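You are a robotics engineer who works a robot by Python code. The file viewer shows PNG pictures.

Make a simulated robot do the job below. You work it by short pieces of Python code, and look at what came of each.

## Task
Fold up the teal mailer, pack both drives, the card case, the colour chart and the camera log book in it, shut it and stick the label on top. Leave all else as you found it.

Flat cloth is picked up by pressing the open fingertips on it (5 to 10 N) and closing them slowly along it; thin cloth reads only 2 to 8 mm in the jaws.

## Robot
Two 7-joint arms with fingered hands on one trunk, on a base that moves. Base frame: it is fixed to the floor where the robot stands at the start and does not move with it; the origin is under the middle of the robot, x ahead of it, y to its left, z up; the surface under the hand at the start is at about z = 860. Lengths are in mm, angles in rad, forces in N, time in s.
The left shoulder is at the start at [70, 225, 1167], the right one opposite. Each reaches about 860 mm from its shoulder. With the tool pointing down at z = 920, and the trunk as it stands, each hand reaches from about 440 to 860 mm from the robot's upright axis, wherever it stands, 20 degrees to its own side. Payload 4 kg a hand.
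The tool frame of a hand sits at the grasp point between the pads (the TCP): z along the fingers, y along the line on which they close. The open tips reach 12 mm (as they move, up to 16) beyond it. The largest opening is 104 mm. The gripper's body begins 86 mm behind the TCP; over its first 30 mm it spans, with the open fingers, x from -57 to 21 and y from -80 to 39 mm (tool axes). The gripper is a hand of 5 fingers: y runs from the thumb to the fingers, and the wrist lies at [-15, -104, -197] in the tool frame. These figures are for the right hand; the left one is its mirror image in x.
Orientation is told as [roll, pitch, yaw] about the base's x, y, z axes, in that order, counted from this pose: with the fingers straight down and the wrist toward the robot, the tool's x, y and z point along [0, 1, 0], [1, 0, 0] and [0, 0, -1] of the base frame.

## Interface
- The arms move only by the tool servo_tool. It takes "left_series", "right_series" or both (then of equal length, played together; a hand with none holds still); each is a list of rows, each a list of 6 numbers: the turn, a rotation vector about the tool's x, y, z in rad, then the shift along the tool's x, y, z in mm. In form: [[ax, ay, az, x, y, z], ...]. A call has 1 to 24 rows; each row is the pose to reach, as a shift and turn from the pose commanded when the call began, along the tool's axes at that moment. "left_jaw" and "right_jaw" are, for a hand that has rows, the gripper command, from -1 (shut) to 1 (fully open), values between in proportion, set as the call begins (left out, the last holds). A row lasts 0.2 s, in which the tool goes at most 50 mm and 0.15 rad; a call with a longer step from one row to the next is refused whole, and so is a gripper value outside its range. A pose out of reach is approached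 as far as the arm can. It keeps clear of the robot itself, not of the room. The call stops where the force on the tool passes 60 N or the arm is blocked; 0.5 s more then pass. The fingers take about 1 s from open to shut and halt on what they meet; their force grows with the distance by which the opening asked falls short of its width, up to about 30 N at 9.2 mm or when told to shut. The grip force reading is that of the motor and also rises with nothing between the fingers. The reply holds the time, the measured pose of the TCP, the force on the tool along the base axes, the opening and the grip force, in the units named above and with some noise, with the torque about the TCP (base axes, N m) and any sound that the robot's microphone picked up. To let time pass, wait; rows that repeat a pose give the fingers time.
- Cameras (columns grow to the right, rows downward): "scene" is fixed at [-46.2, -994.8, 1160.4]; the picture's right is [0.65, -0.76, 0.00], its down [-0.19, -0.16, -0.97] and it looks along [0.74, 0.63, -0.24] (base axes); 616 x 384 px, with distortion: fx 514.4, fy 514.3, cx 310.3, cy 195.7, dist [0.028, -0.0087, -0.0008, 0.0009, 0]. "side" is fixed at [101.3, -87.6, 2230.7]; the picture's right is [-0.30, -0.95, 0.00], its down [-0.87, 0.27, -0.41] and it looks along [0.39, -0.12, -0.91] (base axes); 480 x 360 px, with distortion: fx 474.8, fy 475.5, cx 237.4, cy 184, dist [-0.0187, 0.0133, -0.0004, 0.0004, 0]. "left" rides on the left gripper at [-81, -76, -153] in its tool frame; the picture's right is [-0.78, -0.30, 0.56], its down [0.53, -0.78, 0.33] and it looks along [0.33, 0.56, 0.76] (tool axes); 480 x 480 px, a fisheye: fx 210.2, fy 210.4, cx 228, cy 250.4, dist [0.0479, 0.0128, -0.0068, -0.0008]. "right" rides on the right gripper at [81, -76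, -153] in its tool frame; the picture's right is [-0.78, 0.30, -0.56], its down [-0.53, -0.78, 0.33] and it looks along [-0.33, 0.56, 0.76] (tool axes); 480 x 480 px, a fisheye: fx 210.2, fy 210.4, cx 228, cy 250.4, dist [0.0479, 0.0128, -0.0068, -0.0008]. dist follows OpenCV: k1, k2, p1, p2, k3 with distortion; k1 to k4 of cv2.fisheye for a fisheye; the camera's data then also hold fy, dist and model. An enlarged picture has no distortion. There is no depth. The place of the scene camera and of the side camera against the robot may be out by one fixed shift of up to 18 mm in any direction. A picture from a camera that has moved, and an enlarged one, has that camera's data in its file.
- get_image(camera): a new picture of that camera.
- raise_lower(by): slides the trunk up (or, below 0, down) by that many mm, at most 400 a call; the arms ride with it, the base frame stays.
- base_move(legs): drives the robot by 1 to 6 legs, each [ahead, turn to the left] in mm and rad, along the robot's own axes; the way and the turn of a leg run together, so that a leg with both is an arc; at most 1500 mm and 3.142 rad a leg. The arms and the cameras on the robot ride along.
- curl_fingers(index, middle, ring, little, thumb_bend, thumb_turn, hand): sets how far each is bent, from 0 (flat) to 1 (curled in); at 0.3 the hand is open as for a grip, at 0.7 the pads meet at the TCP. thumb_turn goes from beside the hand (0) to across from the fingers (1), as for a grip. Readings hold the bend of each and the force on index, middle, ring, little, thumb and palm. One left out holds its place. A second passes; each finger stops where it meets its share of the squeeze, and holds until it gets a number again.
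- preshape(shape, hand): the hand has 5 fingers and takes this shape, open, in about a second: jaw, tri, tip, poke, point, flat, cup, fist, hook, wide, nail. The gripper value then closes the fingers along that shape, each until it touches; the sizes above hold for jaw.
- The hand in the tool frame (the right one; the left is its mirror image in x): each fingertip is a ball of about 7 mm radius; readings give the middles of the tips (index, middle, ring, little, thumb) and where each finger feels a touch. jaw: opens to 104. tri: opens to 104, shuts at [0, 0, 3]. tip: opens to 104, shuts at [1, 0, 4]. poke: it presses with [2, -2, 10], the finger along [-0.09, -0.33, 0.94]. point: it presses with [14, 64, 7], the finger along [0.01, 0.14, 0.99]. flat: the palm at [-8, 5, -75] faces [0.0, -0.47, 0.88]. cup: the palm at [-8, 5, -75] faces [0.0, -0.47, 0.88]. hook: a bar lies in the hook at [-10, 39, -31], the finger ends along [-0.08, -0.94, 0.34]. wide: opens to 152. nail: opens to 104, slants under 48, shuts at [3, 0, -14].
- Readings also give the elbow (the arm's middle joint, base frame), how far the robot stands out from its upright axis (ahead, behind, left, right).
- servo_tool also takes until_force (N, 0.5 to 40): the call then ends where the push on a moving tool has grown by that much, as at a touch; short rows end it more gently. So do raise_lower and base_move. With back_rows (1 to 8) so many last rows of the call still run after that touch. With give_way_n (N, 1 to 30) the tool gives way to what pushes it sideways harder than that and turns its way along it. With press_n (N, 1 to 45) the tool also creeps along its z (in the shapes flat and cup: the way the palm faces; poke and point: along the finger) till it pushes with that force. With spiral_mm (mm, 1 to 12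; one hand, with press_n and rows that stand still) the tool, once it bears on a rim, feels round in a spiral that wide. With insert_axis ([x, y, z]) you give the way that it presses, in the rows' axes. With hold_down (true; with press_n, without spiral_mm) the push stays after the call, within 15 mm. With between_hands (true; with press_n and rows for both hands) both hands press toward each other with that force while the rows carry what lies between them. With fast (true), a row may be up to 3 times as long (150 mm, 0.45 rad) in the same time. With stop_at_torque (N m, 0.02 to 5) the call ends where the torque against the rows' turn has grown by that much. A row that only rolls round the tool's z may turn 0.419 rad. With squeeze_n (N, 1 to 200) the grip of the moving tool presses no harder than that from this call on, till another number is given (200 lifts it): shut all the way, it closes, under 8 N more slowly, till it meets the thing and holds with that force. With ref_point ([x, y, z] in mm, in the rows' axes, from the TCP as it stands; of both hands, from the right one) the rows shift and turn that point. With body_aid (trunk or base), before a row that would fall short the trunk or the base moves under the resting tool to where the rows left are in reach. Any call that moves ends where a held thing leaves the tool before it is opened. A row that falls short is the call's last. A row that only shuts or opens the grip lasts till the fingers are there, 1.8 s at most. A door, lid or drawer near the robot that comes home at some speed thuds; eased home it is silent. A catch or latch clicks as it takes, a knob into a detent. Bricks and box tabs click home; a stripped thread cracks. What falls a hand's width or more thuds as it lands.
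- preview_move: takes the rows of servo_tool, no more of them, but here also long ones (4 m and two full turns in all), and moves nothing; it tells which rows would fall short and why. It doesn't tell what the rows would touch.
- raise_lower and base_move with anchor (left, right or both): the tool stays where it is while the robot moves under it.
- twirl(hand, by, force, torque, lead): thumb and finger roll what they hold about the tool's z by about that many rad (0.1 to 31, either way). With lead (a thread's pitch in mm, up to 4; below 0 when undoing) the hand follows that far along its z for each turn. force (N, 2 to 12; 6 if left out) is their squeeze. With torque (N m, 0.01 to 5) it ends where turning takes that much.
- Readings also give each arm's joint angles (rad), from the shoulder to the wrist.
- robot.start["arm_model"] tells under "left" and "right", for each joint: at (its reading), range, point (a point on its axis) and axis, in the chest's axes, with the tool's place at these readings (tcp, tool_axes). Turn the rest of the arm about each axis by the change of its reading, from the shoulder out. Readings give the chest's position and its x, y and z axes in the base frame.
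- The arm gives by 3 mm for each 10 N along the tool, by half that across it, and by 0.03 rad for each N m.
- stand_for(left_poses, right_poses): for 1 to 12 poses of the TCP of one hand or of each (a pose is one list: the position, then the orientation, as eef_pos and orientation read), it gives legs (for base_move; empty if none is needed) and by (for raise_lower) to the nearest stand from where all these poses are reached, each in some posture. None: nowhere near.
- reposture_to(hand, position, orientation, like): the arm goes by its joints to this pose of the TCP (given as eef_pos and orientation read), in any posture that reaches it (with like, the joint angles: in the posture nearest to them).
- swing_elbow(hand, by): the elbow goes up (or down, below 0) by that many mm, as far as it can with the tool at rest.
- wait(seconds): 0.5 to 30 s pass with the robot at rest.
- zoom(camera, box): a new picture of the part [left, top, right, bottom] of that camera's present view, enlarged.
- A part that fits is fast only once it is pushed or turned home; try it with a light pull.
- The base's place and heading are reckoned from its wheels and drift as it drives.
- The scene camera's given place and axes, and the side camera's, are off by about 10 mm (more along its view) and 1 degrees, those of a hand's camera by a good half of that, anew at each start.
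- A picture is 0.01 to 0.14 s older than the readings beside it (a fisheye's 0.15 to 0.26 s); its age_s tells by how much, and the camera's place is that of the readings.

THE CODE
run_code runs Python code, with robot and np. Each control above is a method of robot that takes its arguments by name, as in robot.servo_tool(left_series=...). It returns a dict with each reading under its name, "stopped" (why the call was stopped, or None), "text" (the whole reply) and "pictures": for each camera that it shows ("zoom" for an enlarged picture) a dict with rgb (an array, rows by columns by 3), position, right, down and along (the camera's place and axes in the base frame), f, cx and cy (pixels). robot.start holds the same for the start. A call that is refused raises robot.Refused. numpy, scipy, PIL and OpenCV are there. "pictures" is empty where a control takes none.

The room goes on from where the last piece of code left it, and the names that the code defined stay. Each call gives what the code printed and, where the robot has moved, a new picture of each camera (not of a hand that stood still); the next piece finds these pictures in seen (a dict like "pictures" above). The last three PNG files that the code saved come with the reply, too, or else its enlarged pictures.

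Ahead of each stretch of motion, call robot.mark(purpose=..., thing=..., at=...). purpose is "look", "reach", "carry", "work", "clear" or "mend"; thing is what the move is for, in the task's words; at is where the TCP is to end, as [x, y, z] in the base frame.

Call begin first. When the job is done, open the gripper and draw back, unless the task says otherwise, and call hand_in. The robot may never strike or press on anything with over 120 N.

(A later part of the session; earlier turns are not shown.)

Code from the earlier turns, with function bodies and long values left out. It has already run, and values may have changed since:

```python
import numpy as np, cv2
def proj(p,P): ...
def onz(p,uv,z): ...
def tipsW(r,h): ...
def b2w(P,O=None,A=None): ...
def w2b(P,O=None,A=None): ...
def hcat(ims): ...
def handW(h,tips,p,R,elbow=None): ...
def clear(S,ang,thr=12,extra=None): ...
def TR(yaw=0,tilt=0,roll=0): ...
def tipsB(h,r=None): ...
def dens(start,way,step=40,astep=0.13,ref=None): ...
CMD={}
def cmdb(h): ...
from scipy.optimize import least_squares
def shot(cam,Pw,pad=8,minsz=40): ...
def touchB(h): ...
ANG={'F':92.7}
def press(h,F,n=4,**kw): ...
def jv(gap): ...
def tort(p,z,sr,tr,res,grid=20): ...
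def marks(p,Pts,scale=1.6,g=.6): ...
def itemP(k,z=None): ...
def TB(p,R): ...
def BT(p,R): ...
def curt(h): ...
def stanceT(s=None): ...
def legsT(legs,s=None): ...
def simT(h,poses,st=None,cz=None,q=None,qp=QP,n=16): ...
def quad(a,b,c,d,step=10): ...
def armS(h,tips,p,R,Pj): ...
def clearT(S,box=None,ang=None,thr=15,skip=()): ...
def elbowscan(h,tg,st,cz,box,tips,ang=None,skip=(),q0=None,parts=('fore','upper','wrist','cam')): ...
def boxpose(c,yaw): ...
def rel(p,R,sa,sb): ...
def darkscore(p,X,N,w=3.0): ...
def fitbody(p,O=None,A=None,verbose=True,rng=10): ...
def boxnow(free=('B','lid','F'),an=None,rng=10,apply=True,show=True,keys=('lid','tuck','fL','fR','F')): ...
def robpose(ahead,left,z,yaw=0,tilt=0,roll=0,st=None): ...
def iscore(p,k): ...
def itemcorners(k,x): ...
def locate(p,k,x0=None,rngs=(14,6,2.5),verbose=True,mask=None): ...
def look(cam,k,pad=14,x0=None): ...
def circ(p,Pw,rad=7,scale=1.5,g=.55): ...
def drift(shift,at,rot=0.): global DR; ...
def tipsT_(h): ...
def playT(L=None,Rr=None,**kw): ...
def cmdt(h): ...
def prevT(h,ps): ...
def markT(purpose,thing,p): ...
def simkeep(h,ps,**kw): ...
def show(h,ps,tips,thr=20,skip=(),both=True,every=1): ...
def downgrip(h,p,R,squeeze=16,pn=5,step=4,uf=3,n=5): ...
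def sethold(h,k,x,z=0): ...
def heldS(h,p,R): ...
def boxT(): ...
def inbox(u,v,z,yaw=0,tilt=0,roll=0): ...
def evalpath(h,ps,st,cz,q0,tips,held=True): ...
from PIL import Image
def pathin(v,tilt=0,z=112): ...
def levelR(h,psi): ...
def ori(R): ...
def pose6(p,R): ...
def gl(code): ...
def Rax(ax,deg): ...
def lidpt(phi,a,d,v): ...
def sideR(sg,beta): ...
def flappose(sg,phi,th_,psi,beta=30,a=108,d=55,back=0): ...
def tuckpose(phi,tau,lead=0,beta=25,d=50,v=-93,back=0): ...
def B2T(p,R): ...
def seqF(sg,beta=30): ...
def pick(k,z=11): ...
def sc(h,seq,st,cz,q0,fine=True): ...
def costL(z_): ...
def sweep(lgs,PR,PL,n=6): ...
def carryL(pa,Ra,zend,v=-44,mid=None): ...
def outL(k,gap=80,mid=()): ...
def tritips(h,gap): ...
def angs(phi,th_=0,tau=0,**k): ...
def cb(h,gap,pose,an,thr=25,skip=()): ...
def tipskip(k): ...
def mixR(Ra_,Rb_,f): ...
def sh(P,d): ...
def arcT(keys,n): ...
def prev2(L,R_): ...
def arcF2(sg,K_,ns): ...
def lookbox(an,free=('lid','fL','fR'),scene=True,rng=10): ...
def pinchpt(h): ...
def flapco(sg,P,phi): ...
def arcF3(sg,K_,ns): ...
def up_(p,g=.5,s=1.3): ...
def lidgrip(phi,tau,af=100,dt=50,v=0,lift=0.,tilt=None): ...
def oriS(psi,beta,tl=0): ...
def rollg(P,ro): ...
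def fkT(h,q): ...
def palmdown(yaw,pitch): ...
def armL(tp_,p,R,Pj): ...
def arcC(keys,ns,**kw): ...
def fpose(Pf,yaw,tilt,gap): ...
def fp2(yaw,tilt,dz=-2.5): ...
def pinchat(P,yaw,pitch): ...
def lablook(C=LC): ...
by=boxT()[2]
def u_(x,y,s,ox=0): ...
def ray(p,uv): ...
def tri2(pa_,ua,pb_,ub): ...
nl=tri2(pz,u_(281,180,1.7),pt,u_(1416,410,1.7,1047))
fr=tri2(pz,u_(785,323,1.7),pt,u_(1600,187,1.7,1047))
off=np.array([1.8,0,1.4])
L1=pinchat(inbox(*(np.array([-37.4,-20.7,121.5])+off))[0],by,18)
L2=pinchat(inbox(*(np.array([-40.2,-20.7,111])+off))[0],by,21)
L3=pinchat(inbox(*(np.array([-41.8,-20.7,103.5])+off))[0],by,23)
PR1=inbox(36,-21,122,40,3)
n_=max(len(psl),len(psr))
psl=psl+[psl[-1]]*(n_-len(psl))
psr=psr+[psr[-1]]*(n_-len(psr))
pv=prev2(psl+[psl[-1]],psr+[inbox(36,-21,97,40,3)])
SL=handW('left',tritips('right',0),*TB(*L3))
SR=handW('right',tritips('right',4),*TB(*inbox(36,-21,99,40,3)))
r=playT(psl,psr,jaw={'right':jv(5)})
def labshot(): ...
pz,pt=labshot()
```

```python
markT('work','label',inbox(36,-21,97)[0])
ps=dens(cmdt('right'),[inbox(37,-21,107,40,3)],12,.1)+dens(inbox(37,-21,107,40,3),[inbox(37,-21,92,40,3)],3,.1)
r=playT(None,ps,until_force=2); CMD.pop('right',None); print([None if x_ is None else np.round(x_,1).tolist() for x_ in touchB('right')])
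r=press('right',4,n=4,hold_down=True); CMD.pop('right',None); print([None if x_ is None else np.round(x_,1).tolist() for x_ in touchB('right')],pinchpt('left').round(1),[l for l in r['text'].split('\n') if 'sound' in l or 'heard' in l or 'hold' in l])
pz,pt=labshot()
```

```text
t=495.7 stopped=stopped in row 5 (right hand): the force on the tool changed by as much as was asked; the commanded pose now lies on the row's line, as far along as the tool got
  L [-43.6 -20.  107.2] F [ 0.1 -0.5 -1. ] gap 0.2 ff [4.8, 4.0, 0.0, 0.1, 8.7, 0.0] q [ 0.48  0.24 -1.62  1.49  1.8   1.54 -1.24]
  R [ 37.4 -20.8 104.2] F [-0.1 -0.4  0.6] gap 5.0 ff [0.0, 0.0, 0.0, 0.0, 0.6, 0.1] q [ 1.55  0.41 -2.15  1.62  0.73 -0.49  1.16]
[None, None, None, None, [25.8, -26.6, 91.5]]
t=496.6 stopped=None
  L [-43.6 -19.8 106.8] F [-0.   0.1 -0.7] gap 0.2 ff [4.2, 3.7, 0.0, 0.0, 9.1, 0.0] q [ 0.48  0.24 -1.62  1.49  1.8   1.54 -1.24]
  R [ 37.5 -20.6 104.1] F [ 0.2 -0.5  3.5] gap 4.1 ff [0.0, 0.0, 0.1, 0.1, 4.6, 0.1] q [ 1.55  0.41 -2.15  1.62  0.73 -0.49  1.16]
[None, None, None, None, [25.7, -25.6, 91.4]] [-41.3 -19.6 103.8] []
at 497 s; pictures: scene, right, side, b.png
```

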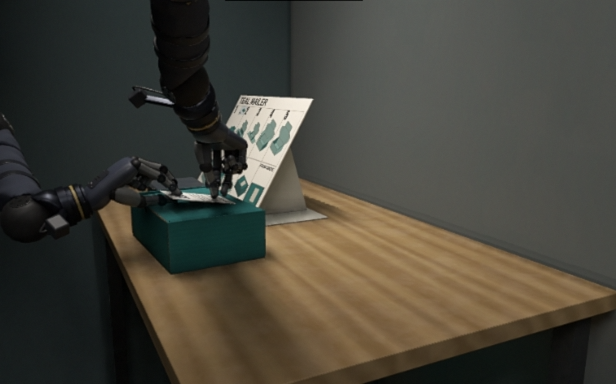

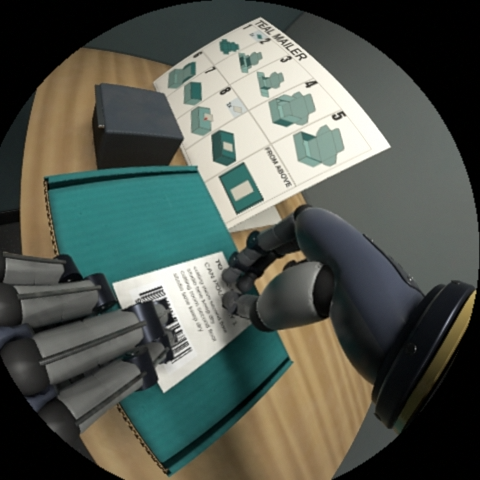

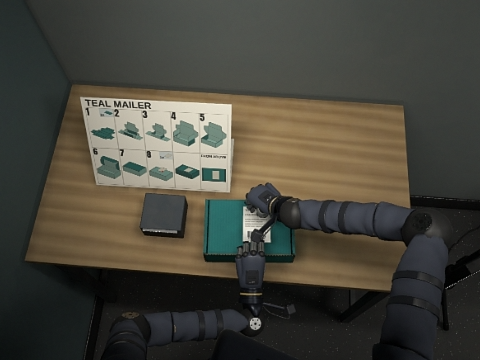

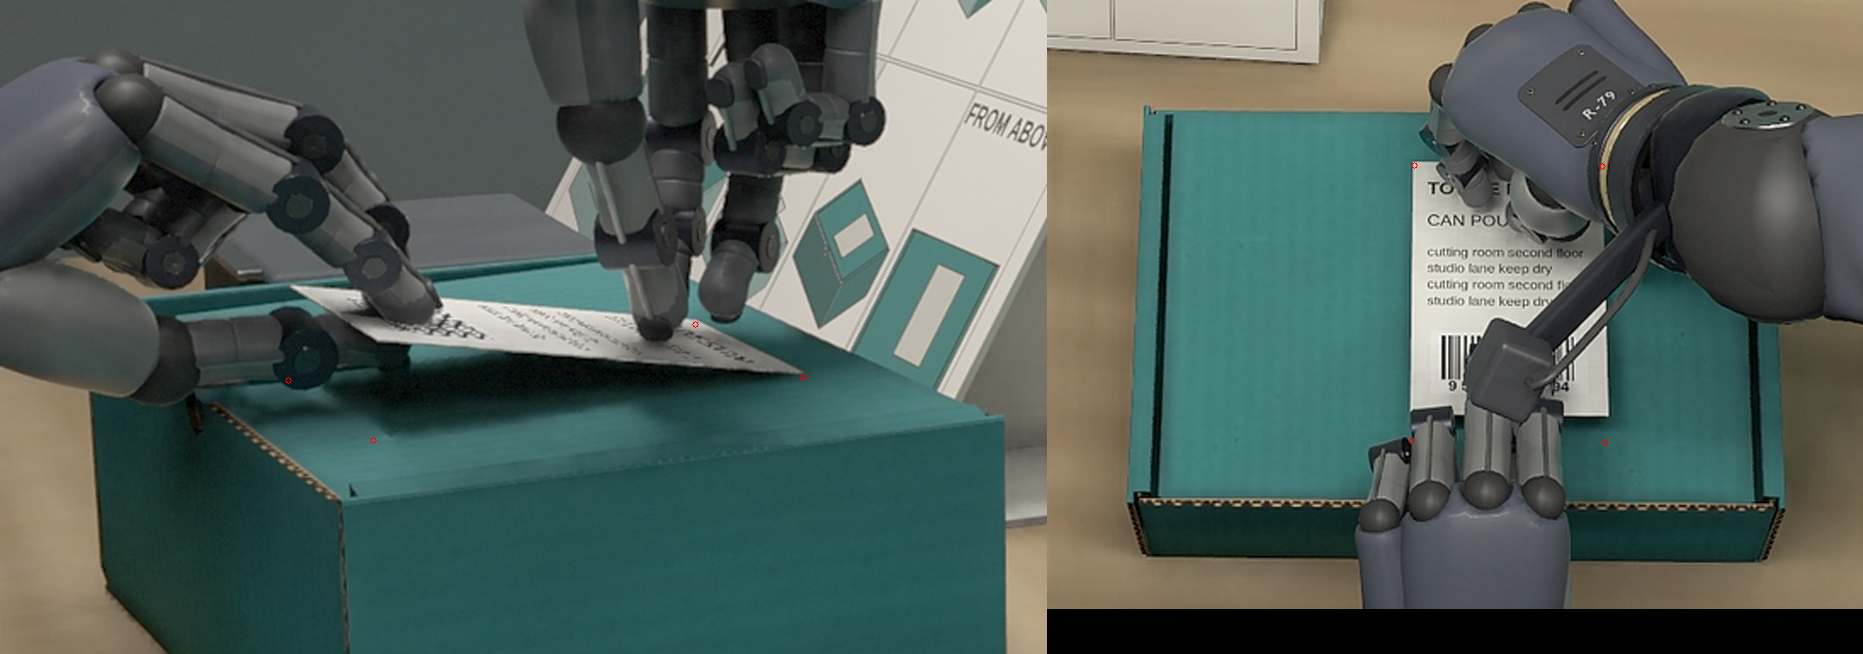

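```python
pb,Rb=cmdb('left'); markT('clear','label',B2T(pb+[-70,0,12],Rb)[0])
ps=[B2T(pb+d_,Rb) for d_ in ([0,0,1.5],[0,0,3.5],[-2,0,4],[-9,0,4],[-17,0,4],[-26,0,4.5],[-38,0,6],[-70,0,12])]
r=playT(ps,None,jaw={'left':jv(9)}); print([None if x_ is None else np.round(x_,1).tolist() for x_ in touchB('right')],[l for l in r['text'].split('\n') if 'sound' in l or 'heard' in l or 'hold' in l])
pz,pt=labshot()
```

```text
t=498.8 stopped=None
  L [-111.8  -20.4  119.1] F [ 0.2 -0.4 -0.5] gap 10.6 ff [0.1, 0.0, 0.0, 0.0, 0.1, 0.1] q [ 0.39  0.28 -1.68  1.65  1.7   1.64 -1.35]
  R [ 36.6 -20.8  99.6] F [ 0.6  0.1 -0.5] gap 6.7 ff [0.0, 0.1, 0.0, 0.1, 0.0, 0.0] q [ 1.53  0.41 -2.15  1.61  0.71 -0.49  1.17]
[] []
at 499 s; pictures: scene, right, left, side, b.png
```

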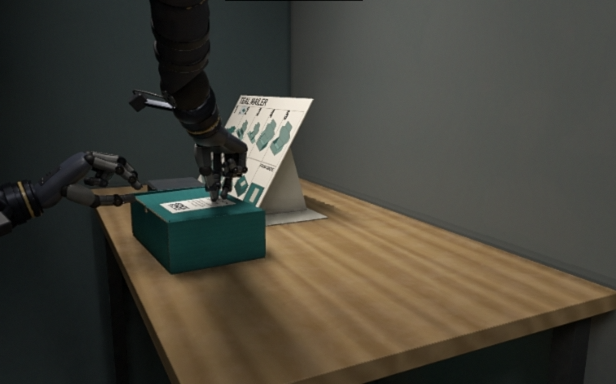

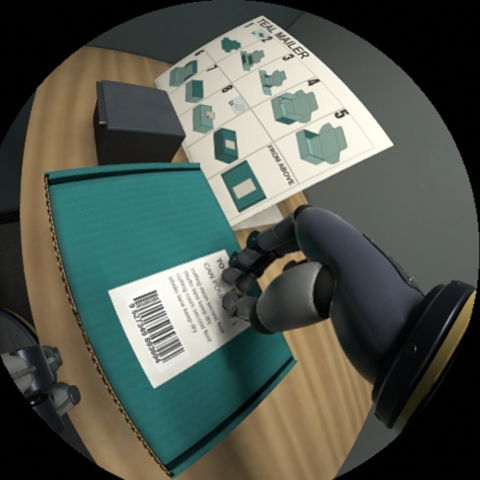

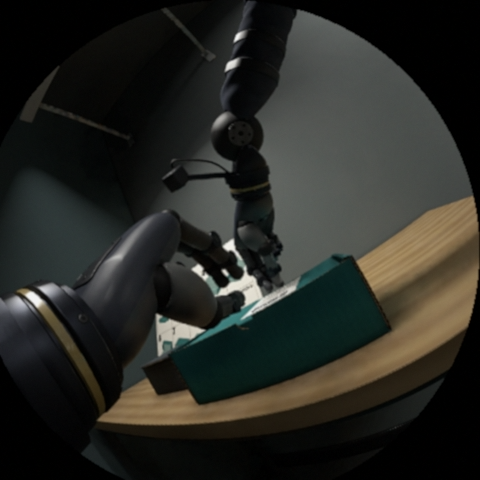

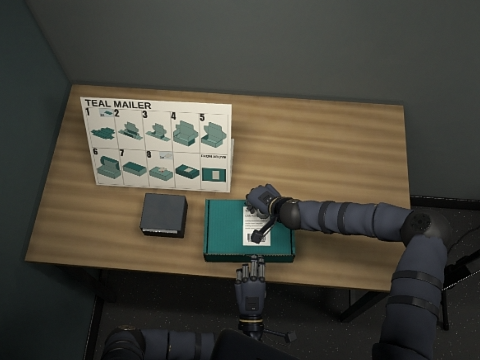

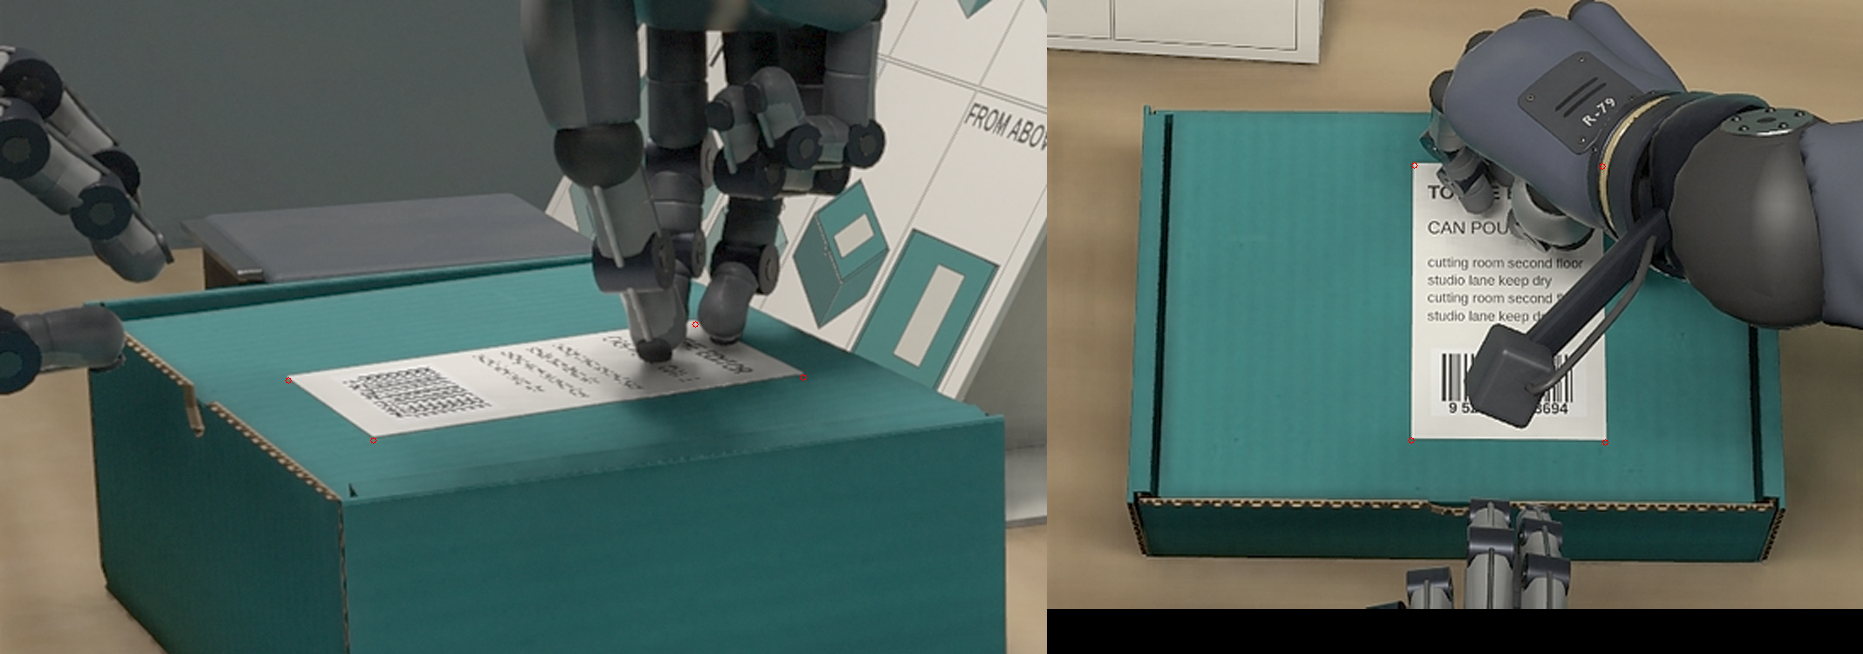

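```python
TL=np.array(r['left_fingertips']); fl_=(TL[0]+TL[1])/2; print(TL[[0,1,4]].tolist())
def spinepose(h,z,ft,tilt=-6):
    sg=1 if h=='left' else -1; R=TR(-90*sg,tilt); return np.array([0,sg*121.3,z])-R@ft,R
SP=spinepose('left',108,fl_); pb,Rb=cmdb('left')
way=[(np.array([-85,60,150.]),mixR(Rb,SP[1],.45)),(SP[0]+[-10,-5,22],mixR(Rb,SP[1],.92)),SP]
psl=[B2T(*x) for x in dens((pb,Rb),way,35,.14)]
CMD.pop('right',None); pr_,Rr_=cmdb('right'); psr=[B2T(*x) for x in dens((pr_,Rr_),[(pr_+[-3,0,8],TR(42,3)),(np.array([0,-21,107.]),TR(55,3))],8,.05)]
n_=max(len(psl),len(psr)); print(len(psl),len(psr)); psr=[psr[0]]*0+psr+[psr[-1]]*(n_-len(psr))
sm=simkeep('left',psl); print(max(s[1] for s in sm),sm[-1][0].round(1),sm[-1][2][3].round(),sorted(sum([clearT(armS('left',tritips('right',10),p,R,s[2]),thr=25,skip=('base',))[:1] for (p,R),s in zip(psl,sm)],[]))[:4])
dn=B2T(*spinepose('left',92,fl_))
print(prev2(psl+[dn]*5,psr+[inbox(0,-21,95,55,3),inbox(-42,0,95,55,3),inbox(42,0,95,55,3),inbox(42,-42,95,55,3),inbox(-42,-42,95,55,3)])[:260])
```

```text
[[-8.9, 10.8, 3.8], [8.7, 12.1, 4.1], [1.0, -12.2, 2.8]]
16 7
5.765499388125084 [ 1.8  0.4 -2.5  1.5  2.8 -0.5 -1.5] [-49. 825. 540.] [(14, 'index_tip', 'iL')]
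every row is in reach
left fingertips at the last pose, as now bent (base frame): [[549.0, -103.0, 952.0], [566.0, -109.0, 952.0], [585.0, -102.0, 1016.0], [595.0, -105.0, 1021.0], [564.0, -84.0, 957.0]]
right fingertips at the last pose, as now bent (base fra
at 499 s; pictures: scene, side
```

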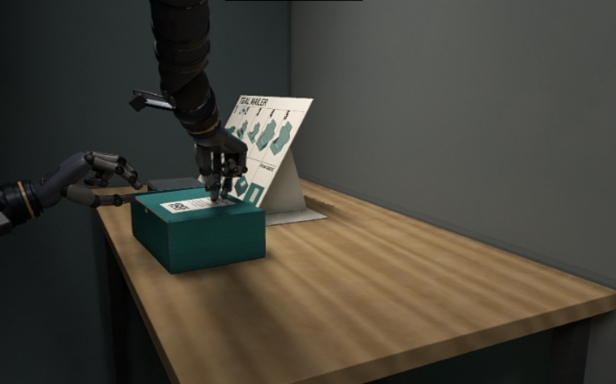

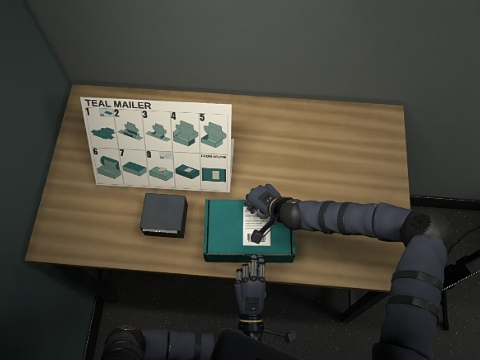

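```python
def thumbpose(P,R,tt): return np.array(P,float)-R@tt,R
RLs=palmdown(-25,75); SP=thumbpose([-10,121.6,106],RLs,TL[4])
way=[(np.array([-80,65,142.]),mixR(Rb,SP[1],.45)),(SP[0]+[-10,-5,16],mixR(Rb,SP[1],.92)),SP]
psl=[B2T(*x) for x in dens((pb,Rb),way,35,.14)]; psr=psr[:7]; n_=max(len(psl),len(psr)); psr=psr+[psr[-1]]*(n_-len(psr))
sm=simkeep('left',psl); print(n_,max(s[1] for s in sm),sm[-1][0].round(1),sm[-1][2][3].round(),sorted(sum([clearT(armS('left',tritips('right',10),p,R,s[2]),thr=25,skip=('base',))[:1] for (p,R),s in zip(psl,sm)],[]))[:4])
dn=B2T(*thumbpose([-10,121.6,90],RLs,TL[4]))
pv=prev2(psl+[dn]*5,psr+[inbox(0,-21,95,55,3),inbox(-42,0,95,55,3),inbox(42,0,95,55,3),inbox(42,-42,95,55,3),inbox(-42,-42,95,55,3)]); print(pv[:100])
if pv.startswith('every'):
    markT('reach','mailer side wall',dn[0]); r=playT(psl,psr); print(tipsB('left').round(1)[[0,1,4]].tolist(),tipsB('right').round(1)[[0,1,4]].tolist())
    Tw=tipsW(r,'left')[4]; S_=b2w([[u,v,87] for u in (-40,-10,20) for v in (118.1,126.5)])
    pl=shot('left',np.vstack([S_,Tw]),12,50); p2=shot('side',np.vstack([S_,Tw]),12,50); p3=shot('right',np.vstack([S_,Tw]),12,50)
    Image.fromarray(hcat([marks(p_,np.vstack([S_,Tw]),1.2,.55) for p_ in (pl,p2,p3)])).save('b.png')
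```

```text
9 114.84886960145667 [ 1.6  0.7 -2.3  2.   2.8  0.7 -1.2] [-92. 895. 475.] [(12, 'thumb_tip', 'iL')]
left hand would fall short: row 7, 8, 9, 10, 11, 12, 13, 14 (row 7: joint 5 at its end (1 is at the
at 499 s; pictures: scene, side
```

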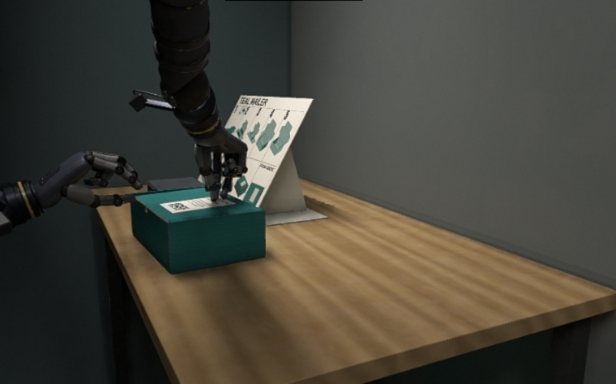

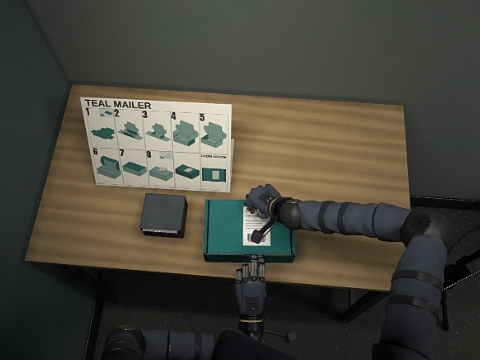

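```python
for yw in (-10,-35,-60):
  for pi_ in (35,45,55,65):
    Rs=palmdown(yw,pi_); SP=thumbpose([-10,121.6,94],Rs,TL[4])
    ps_=[B2T(*x) for x in dens((pb,Rb),[(SP[0]+[-20,-20,35],mixR(Rb,Rs,.8)),SP],35,.14)]; sm=simkeep('left',ps_)
    print(yw,pi_,len(ps_),round(max(s[1] for s in sm)),sm[-1][0].round(1),sm[-1][2][3].round(),[c for c in clearT(armS('left',tritips('right',10),*ps_[-1],sm[-1][2]),thr=25,skip=('base',)) if not c[1].startswith('thumb_tip')][:2])
```

```text
-10 35 7 0 [ 0.6  0.7 -1.6  1.8  2.   1.2 -1.1] [-208.  896.  277.] [(1, 'thumb', 'iL'), (1, 'thumb', 'sL')]
-10 45 7 0 [ 0.6  0.8 -1.6  1.9  2.3  1.1 -1.3] [-206.  905.  287.] [(3, 'thumb', 'iL'), (3, 'thumb', 'sL')]
-10 55 7 0 [ 0.7  0.8 -1.5  2.   2.6  1.  -1.5] [-200.  909.  296.] [(5, 'thumb', 'iL'), (5, 'thumb', 'sL')]
-10 65 7 20 [ 0.7  0.8 -1.4  2.   2.8  1.  -1.7] [-189.  908.  304.] [(7, 'thumb', 'iL'), (7, 'thumb', 'sL')]
-35 35 7 0 [ 0.8  0.9 -1.8  1.7  1.6  0.8 -0.6] [-196.  930.  331.] [(2, 'thumb', 'oL'), (2, 'thumb', 'sL')]
-35 45 7 0 [ 0.8  0.9 -1.7  1.8  1.8  0.6 -0.8] [-202.  939.  340.] [(4, 'thumb', 'oL'), (4, 'thumb', 'sL')]
-35 55 7 0 [ 0.9  0.9 -1.7  1.9  2.3  0.5 -1.2] [-198.  942.  350.] [(6, 'thumb', 'iL'), (6, 'thumb', 'oL')]
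-35 65 8 2 [ 1.1  0.9 -1.8  1.9  2.8  0.5 -1.6] [-173.  939.  374.] [(8, 'thumb', 'iL'), (8, 'thumb', 'oL')]
-60 35 9 0 [ 1.1  0.8 -2.1  1.4  1.   0.9  0.2] [-150.  922.  370.] [(3, 'thumb', 'oL'), (3, 'thumb', 'sL')]
-60 45 9 0 [ 1.2  0.9 -2.1  1.6  1.   0.7  0.2] [-151.  931.  392.] [(5, 'thumb', 'oL'), (5, 'thumb', 'sL')]
-60 55 9 0 [ 1.3  0.9 -2.1  1.6  1.   0.4  0.2] [-146.  934.  412.] [(6, 'thumb', 'oL'), (6, 'thumb', 'sL')]
-60 65 10 0 [ 1.   0.9 -1.6  1.7  2.4 -0.2 -1.3] [-175.  940.  374.] [(8, 'thumb', 'oL'), (8, 'thumb', 'sL')]
at 499 s; pictures: none, as the robot has not moved
```

```python
RLs=palmdown(-35,52); SP=thumbpose([-10,121.6,105],RLs,TL[4])
way=[(np.array([-75,65,138.]),mixR(Rb,SP[1],.45)),(SP[0]+[-10,-5,14],mixR(Rb,SP[1],.92)),SP]
psl=[B2T(*x) for x in dens((pb,Rb),way,35,.14)]; psr=psr[:7]; n_=max(len(psl),len(psr)); psr=psr+[psr[-1]]*(n_-len(psr)); psl=psl+[psl[-1]]*(n_-len(psl))
dn=B2T(*thumbpose([-10,121.6,90],RLs,TL[4]))
pv=prev2(psl+[dn]*5,psr+[inbox(0,-21,95,55,3),inbox(-42,0,95,55,3),inbox(42,0,95,55,3),inbox(42,-42,95,55,3),inbox(-42,-42,95,55,3)]); print(pv[:200])
if pv.startswith('every'):
    markT('reach','mailer side wall',dn[0]); r=playT(psl,psr); print(tipsB('left').round(1)[[0,1,4]].tolist(),tipsB('right').round(1)[[0,1,4]].tolist())
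    Tw=tipsW(r,'left')[4]; S_=b2w([[u,v,87] for u in (-40,-10,20) for v in (118.1,126.5)])
    pl=shot('left',np.vstack([S_,Tw]),12,50); p2=shot('side',np.vstack([S_,Tw]),12,50); p3=shot('right',np.vstack([S_,Tw]),12,50)
    Image.fromarray(hcat([marks(p_,np.vstack([S_,Tw]),1.2,.55) for p_ in (pl,p2,p3)])).save('b.png')
```

```text
every row is in reach
left fingertips at the last pose, as now bent (base frame): [[551.0, -124.0, 964.0], [566.0, -113.0, 964.0], [546.0, -61.0, 1001.0], [553.0, -52.0, 1005.0], [547.0, -103.0, 951.0
t=501.3 stopped=None
  L [ -3.6 115.  115.5] F [ 0.1 -0.7 -0.5] gap 10.6 ff [0.0, 0.0, 0.0, 0.1, 0.0, 0.0] q [ 0.89  0.95 -1.66  1.88  2.19  0.49 -1.07]
  R [  1.5 -20.9 105.1] F [ 0.1 -0.5 -0.1] gap 6.7 ff [0.1, 0.1, 0.0, 0.0, 0.0, 0.0] q [ 1.65  0.41 -2.29  1.68  0.82 -0.27  0.96]
[[0.2, 101.5, 119.2], [11.3, 115.2, 119.7], [-9.4, 120.3, 105.7]] [[-1.2, -8.4, 101.9], [14.2, -17.5, 102.0], [-4.6, -29.1, 102.1]]
at 501 s; pictures: scene, right, left, side, b.png
```

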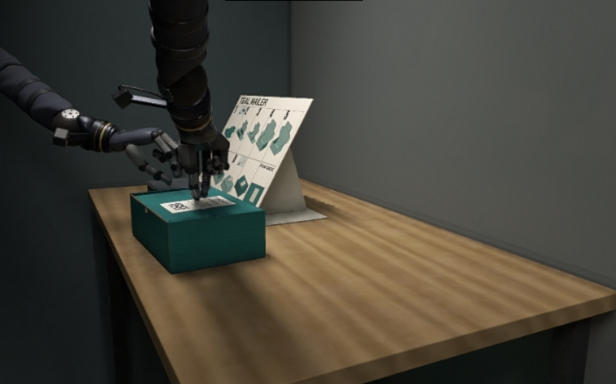

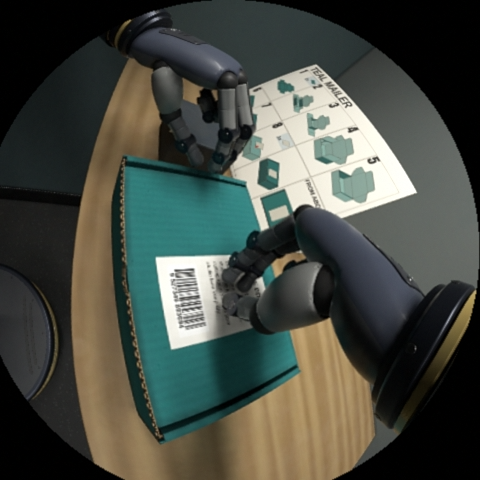

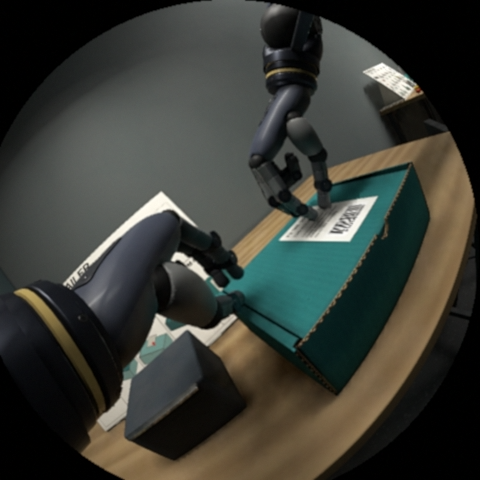

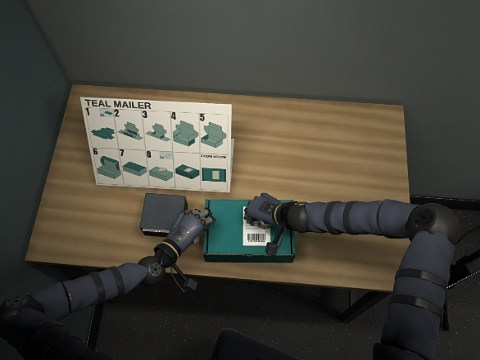

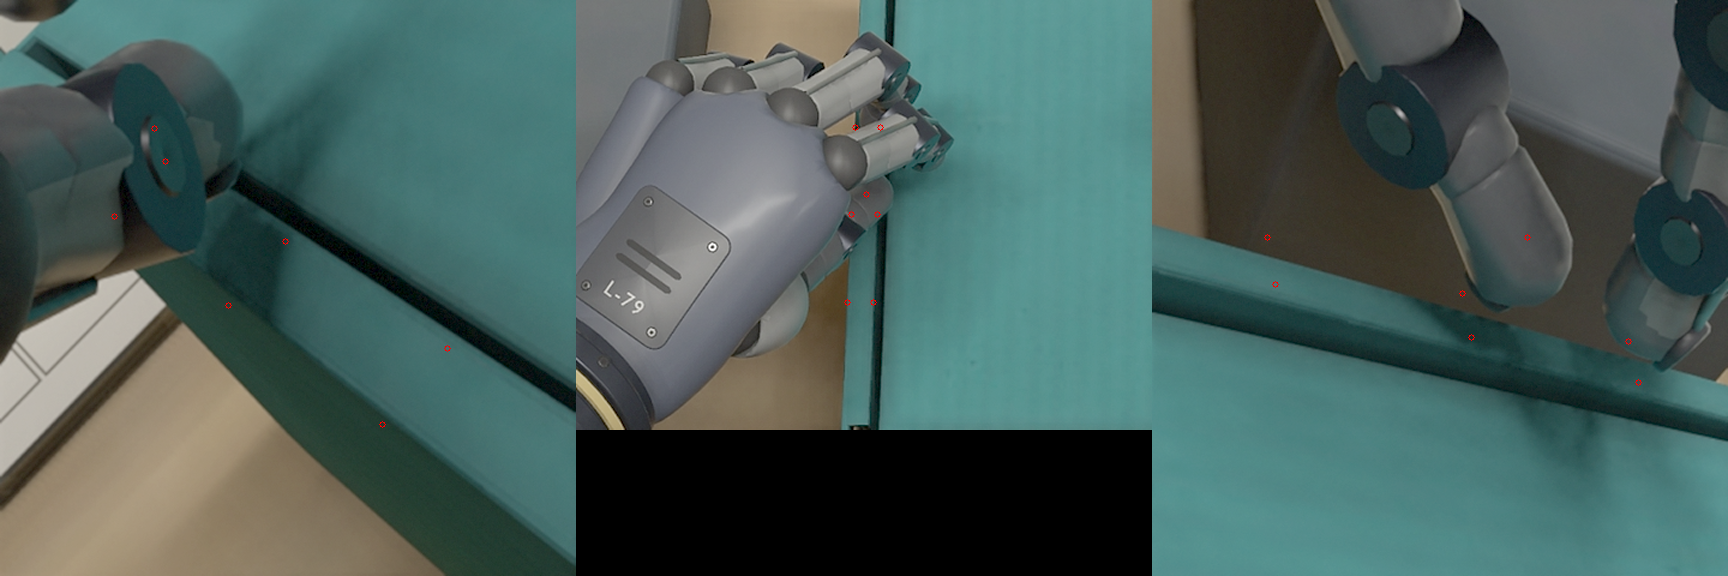

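```python
markT('work','mailer side wall',dn[0]); c0=cmdt('left')
r=playT([(c0[0]+[0,0,-d_],c0[1]) for d_ in (5,9,12,14,16,18,20,22)],None,until_force=14); CMD.pop('left',None)
print(tipsB('left').round(1)[[0,1,4]].tolist(),[None if x_ is None else np.round(x_,1).tolist() for x_ in touchB('left')],[l for l in r['text'].split('\n') if 'sound' in l or 'heard' in l or 'click' in l])
markT('work','label',inbox(0,-21,95)[0]); c1=cmdt('right')
r=playT(None,[(c1[0]+[0,0,-d_],c1[1]) for d_ in (4,7,10,13,16)],until_force=3,quiet=True); CMD.pop('right',None)
r=press('right',10,n=6); CMD.pop('right',None); print([None if x_ is None else np.round(x_,1).tolist() for x_ in touchB('right')],[l for l in r['text'].split('\n') if 'sound' in l or 'heard' in l or 'click' in l])
pz,pt=labshot()
```

```text
t=503.4 stopped=None
  L [ -5.6 114.8  99.1] F [-2.3 -0.3 12.5] gap 9.7 ff [0.0, 0.0, 0.0, 0.1, 12.5, 0.0] q [ 0.84  0.93 -1.64  1.84  2.1   0.49 -1.01]
  R [ -0.3 -20.6 106.7] F [0.1 0.9 0. ] gap 6.7 ff [0.1, 0.0, 0.0, 0.0, 0.0, 0.0] q [ 1.64  0.41 -2.29  1.68  0.82 -0.27  0.96]
[[-1.8, 101.3, 102.9], [9.2, 115.1, 103.4], [-9.4, 116.9, 94.8]] [None, None, None, None, [-9.1, 118.1, 87.6]] []
t=506.4 stopped=None
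  L [ -2.1 112.1 106.1] F [ 2.5 -2.4  8.1] gap 12.1 ff [0.1, 0.1, 0.0, 0.0, 7.0, 0.0] q [ 0.84  0.93 -1.64  1.84  2.1   0.49 -1.01]
  R [ -0.3 -20.   97. ] F [-1.  -2.3  8.4] gap 6.4 ff [0.0, 0.0, 0.0, 0.0, 10.1, 0.0] q [ 1.61  0.41 -2.28  1.66  0.8  -0.27  0.96]
[None, None, None, None, [-10.2, -29.1, 84.2]] []
at 506 s; pictures: scene, right, left, side, b.png
```

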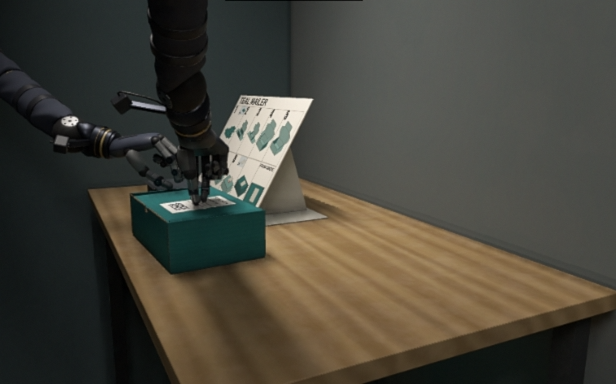

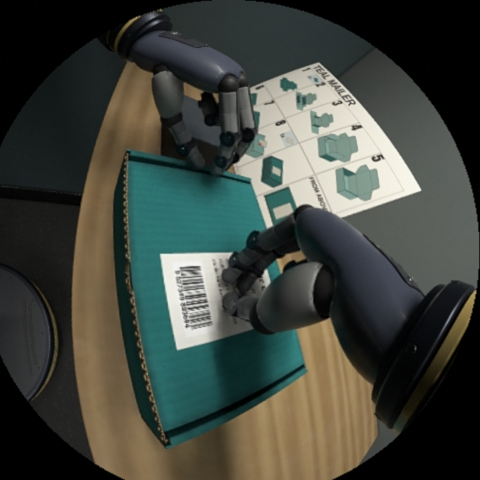

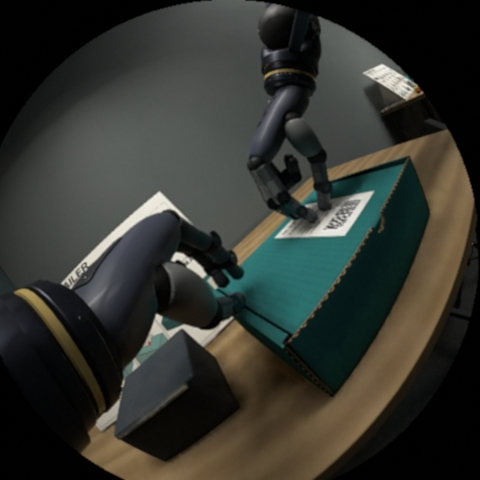

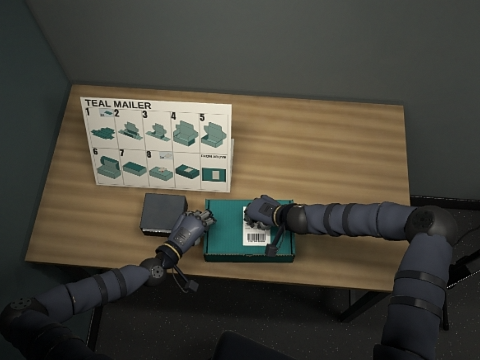

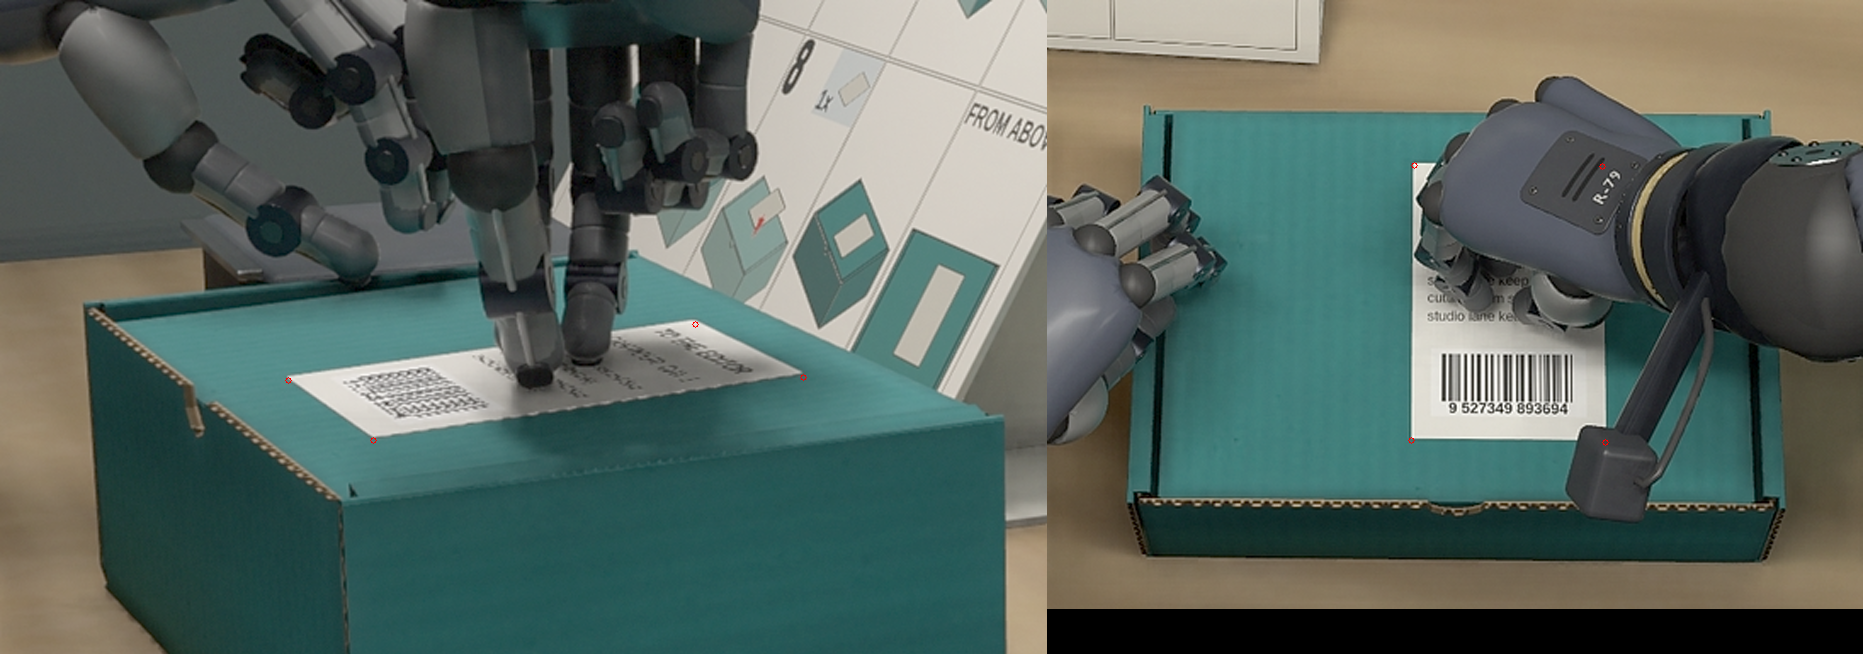

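```python
def rub(pts,step=11.5,F=8):
    CMD.pop('right',None); p_,R_=cmdb('right'); way=[(np.array([u+10,v+9,p_[2]+0.025*(u+10-p_[0])]),R_) for u,v in pts]
    ps=[B2T(*x) for x in dens((p_,R_),way,step,.1)]; print(len(ps)); r=playT(None,ps,press_n=F); CMD.pop('right',None)
    print([None if x_ is None else np.round(x_,1).tolist() for x_ in touchB('right')],[l for l in r['text'].split('\n') if 'sound' in l or 'heard' in l or 'click' in l]); return r
r=rub([(-45,4)],10); pz,pt=labshot()
```

```text
5
t=507.9 stopped=None
  L [ -4.1 114.3 103.8] F [-0.1 -0.8  6.5] gap 10.5 ff [0.1, 0.0, 0.0, 0.0, 6.7, 0.1] q [ 0.84  0.93 -1.64  1.84  2.1   0.49 -1.02]
  R [-34.1  10.5  95.6] F [ 2.6 -0.3  6.5] gap 4.9 ff [0.1, 0.0, 0.0, 0.0, 6.7, 0.0] q [ 1.52  0.41 -2.15  1.75  0.67 -0.45  1.02]
[None, None, None, None, [-42.9, 3.6, 83.0]] []
at 508 s; pictures: scene, right, side, b.png
```

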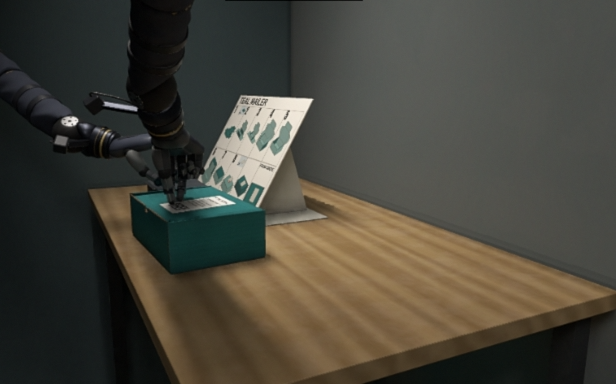

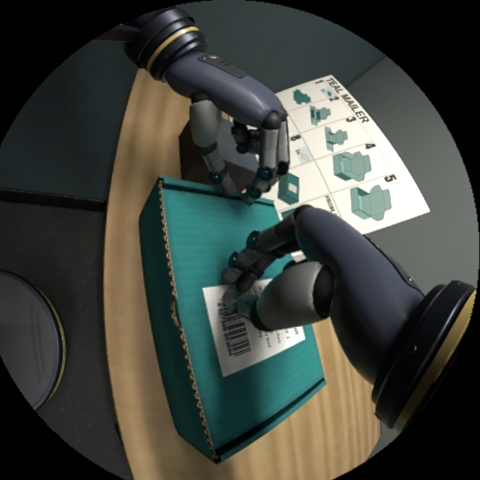

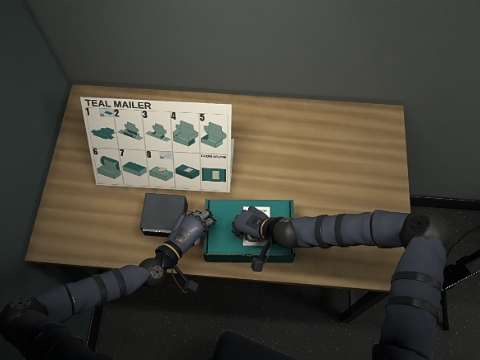

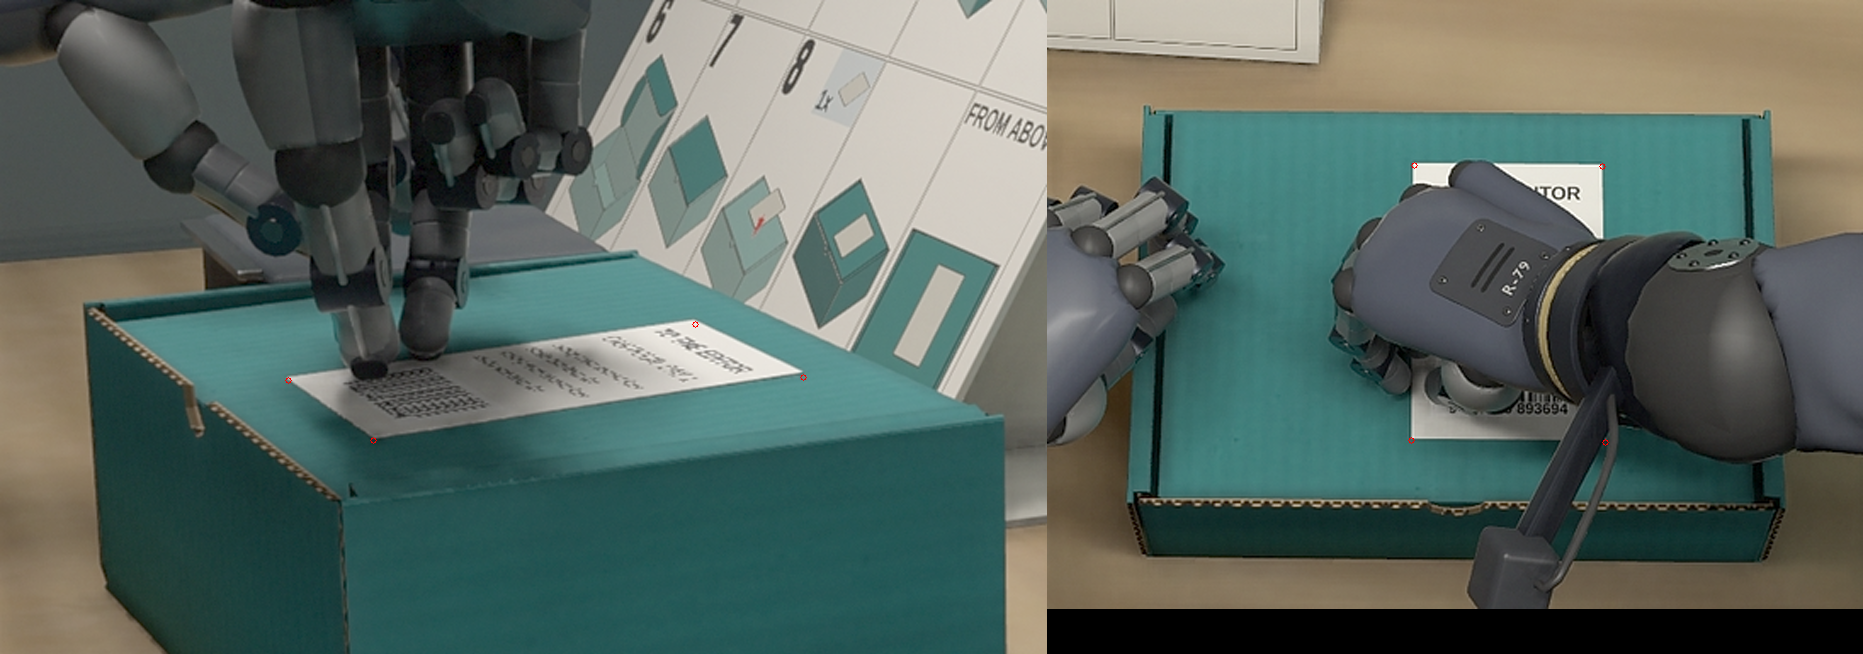

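```python
r=rub([(45,5),(45,-47),(-45,-47)],11,F=9); pz,pt=labshot()
```

```text
23
t=513.0 stopped=None
  L [ -4.4 114.1 103.7] F [-0.  -0.9  5.9] gap 10.2 ff [0.0, 0.0, 0.1, 0.0, 6.5, 0.0] q [ 0.84  0.93 -1.64  1.85  2.1   0.49 -1.02]
  R [-34.3 -37.4  94.9] F [ 2.3 -1.6  6.7] gap 6.9 ff [0.0, 0.1, 0.0, 0.0, 7.1, 0.0] q [ 1.51  0.56 -2.14  1.81  0.72 -0.42  0.88]
[None, None, None, None, [-47.7, -46.6, 82.2]] []
at 513 s; pictures: scene, right, side, b.png
```

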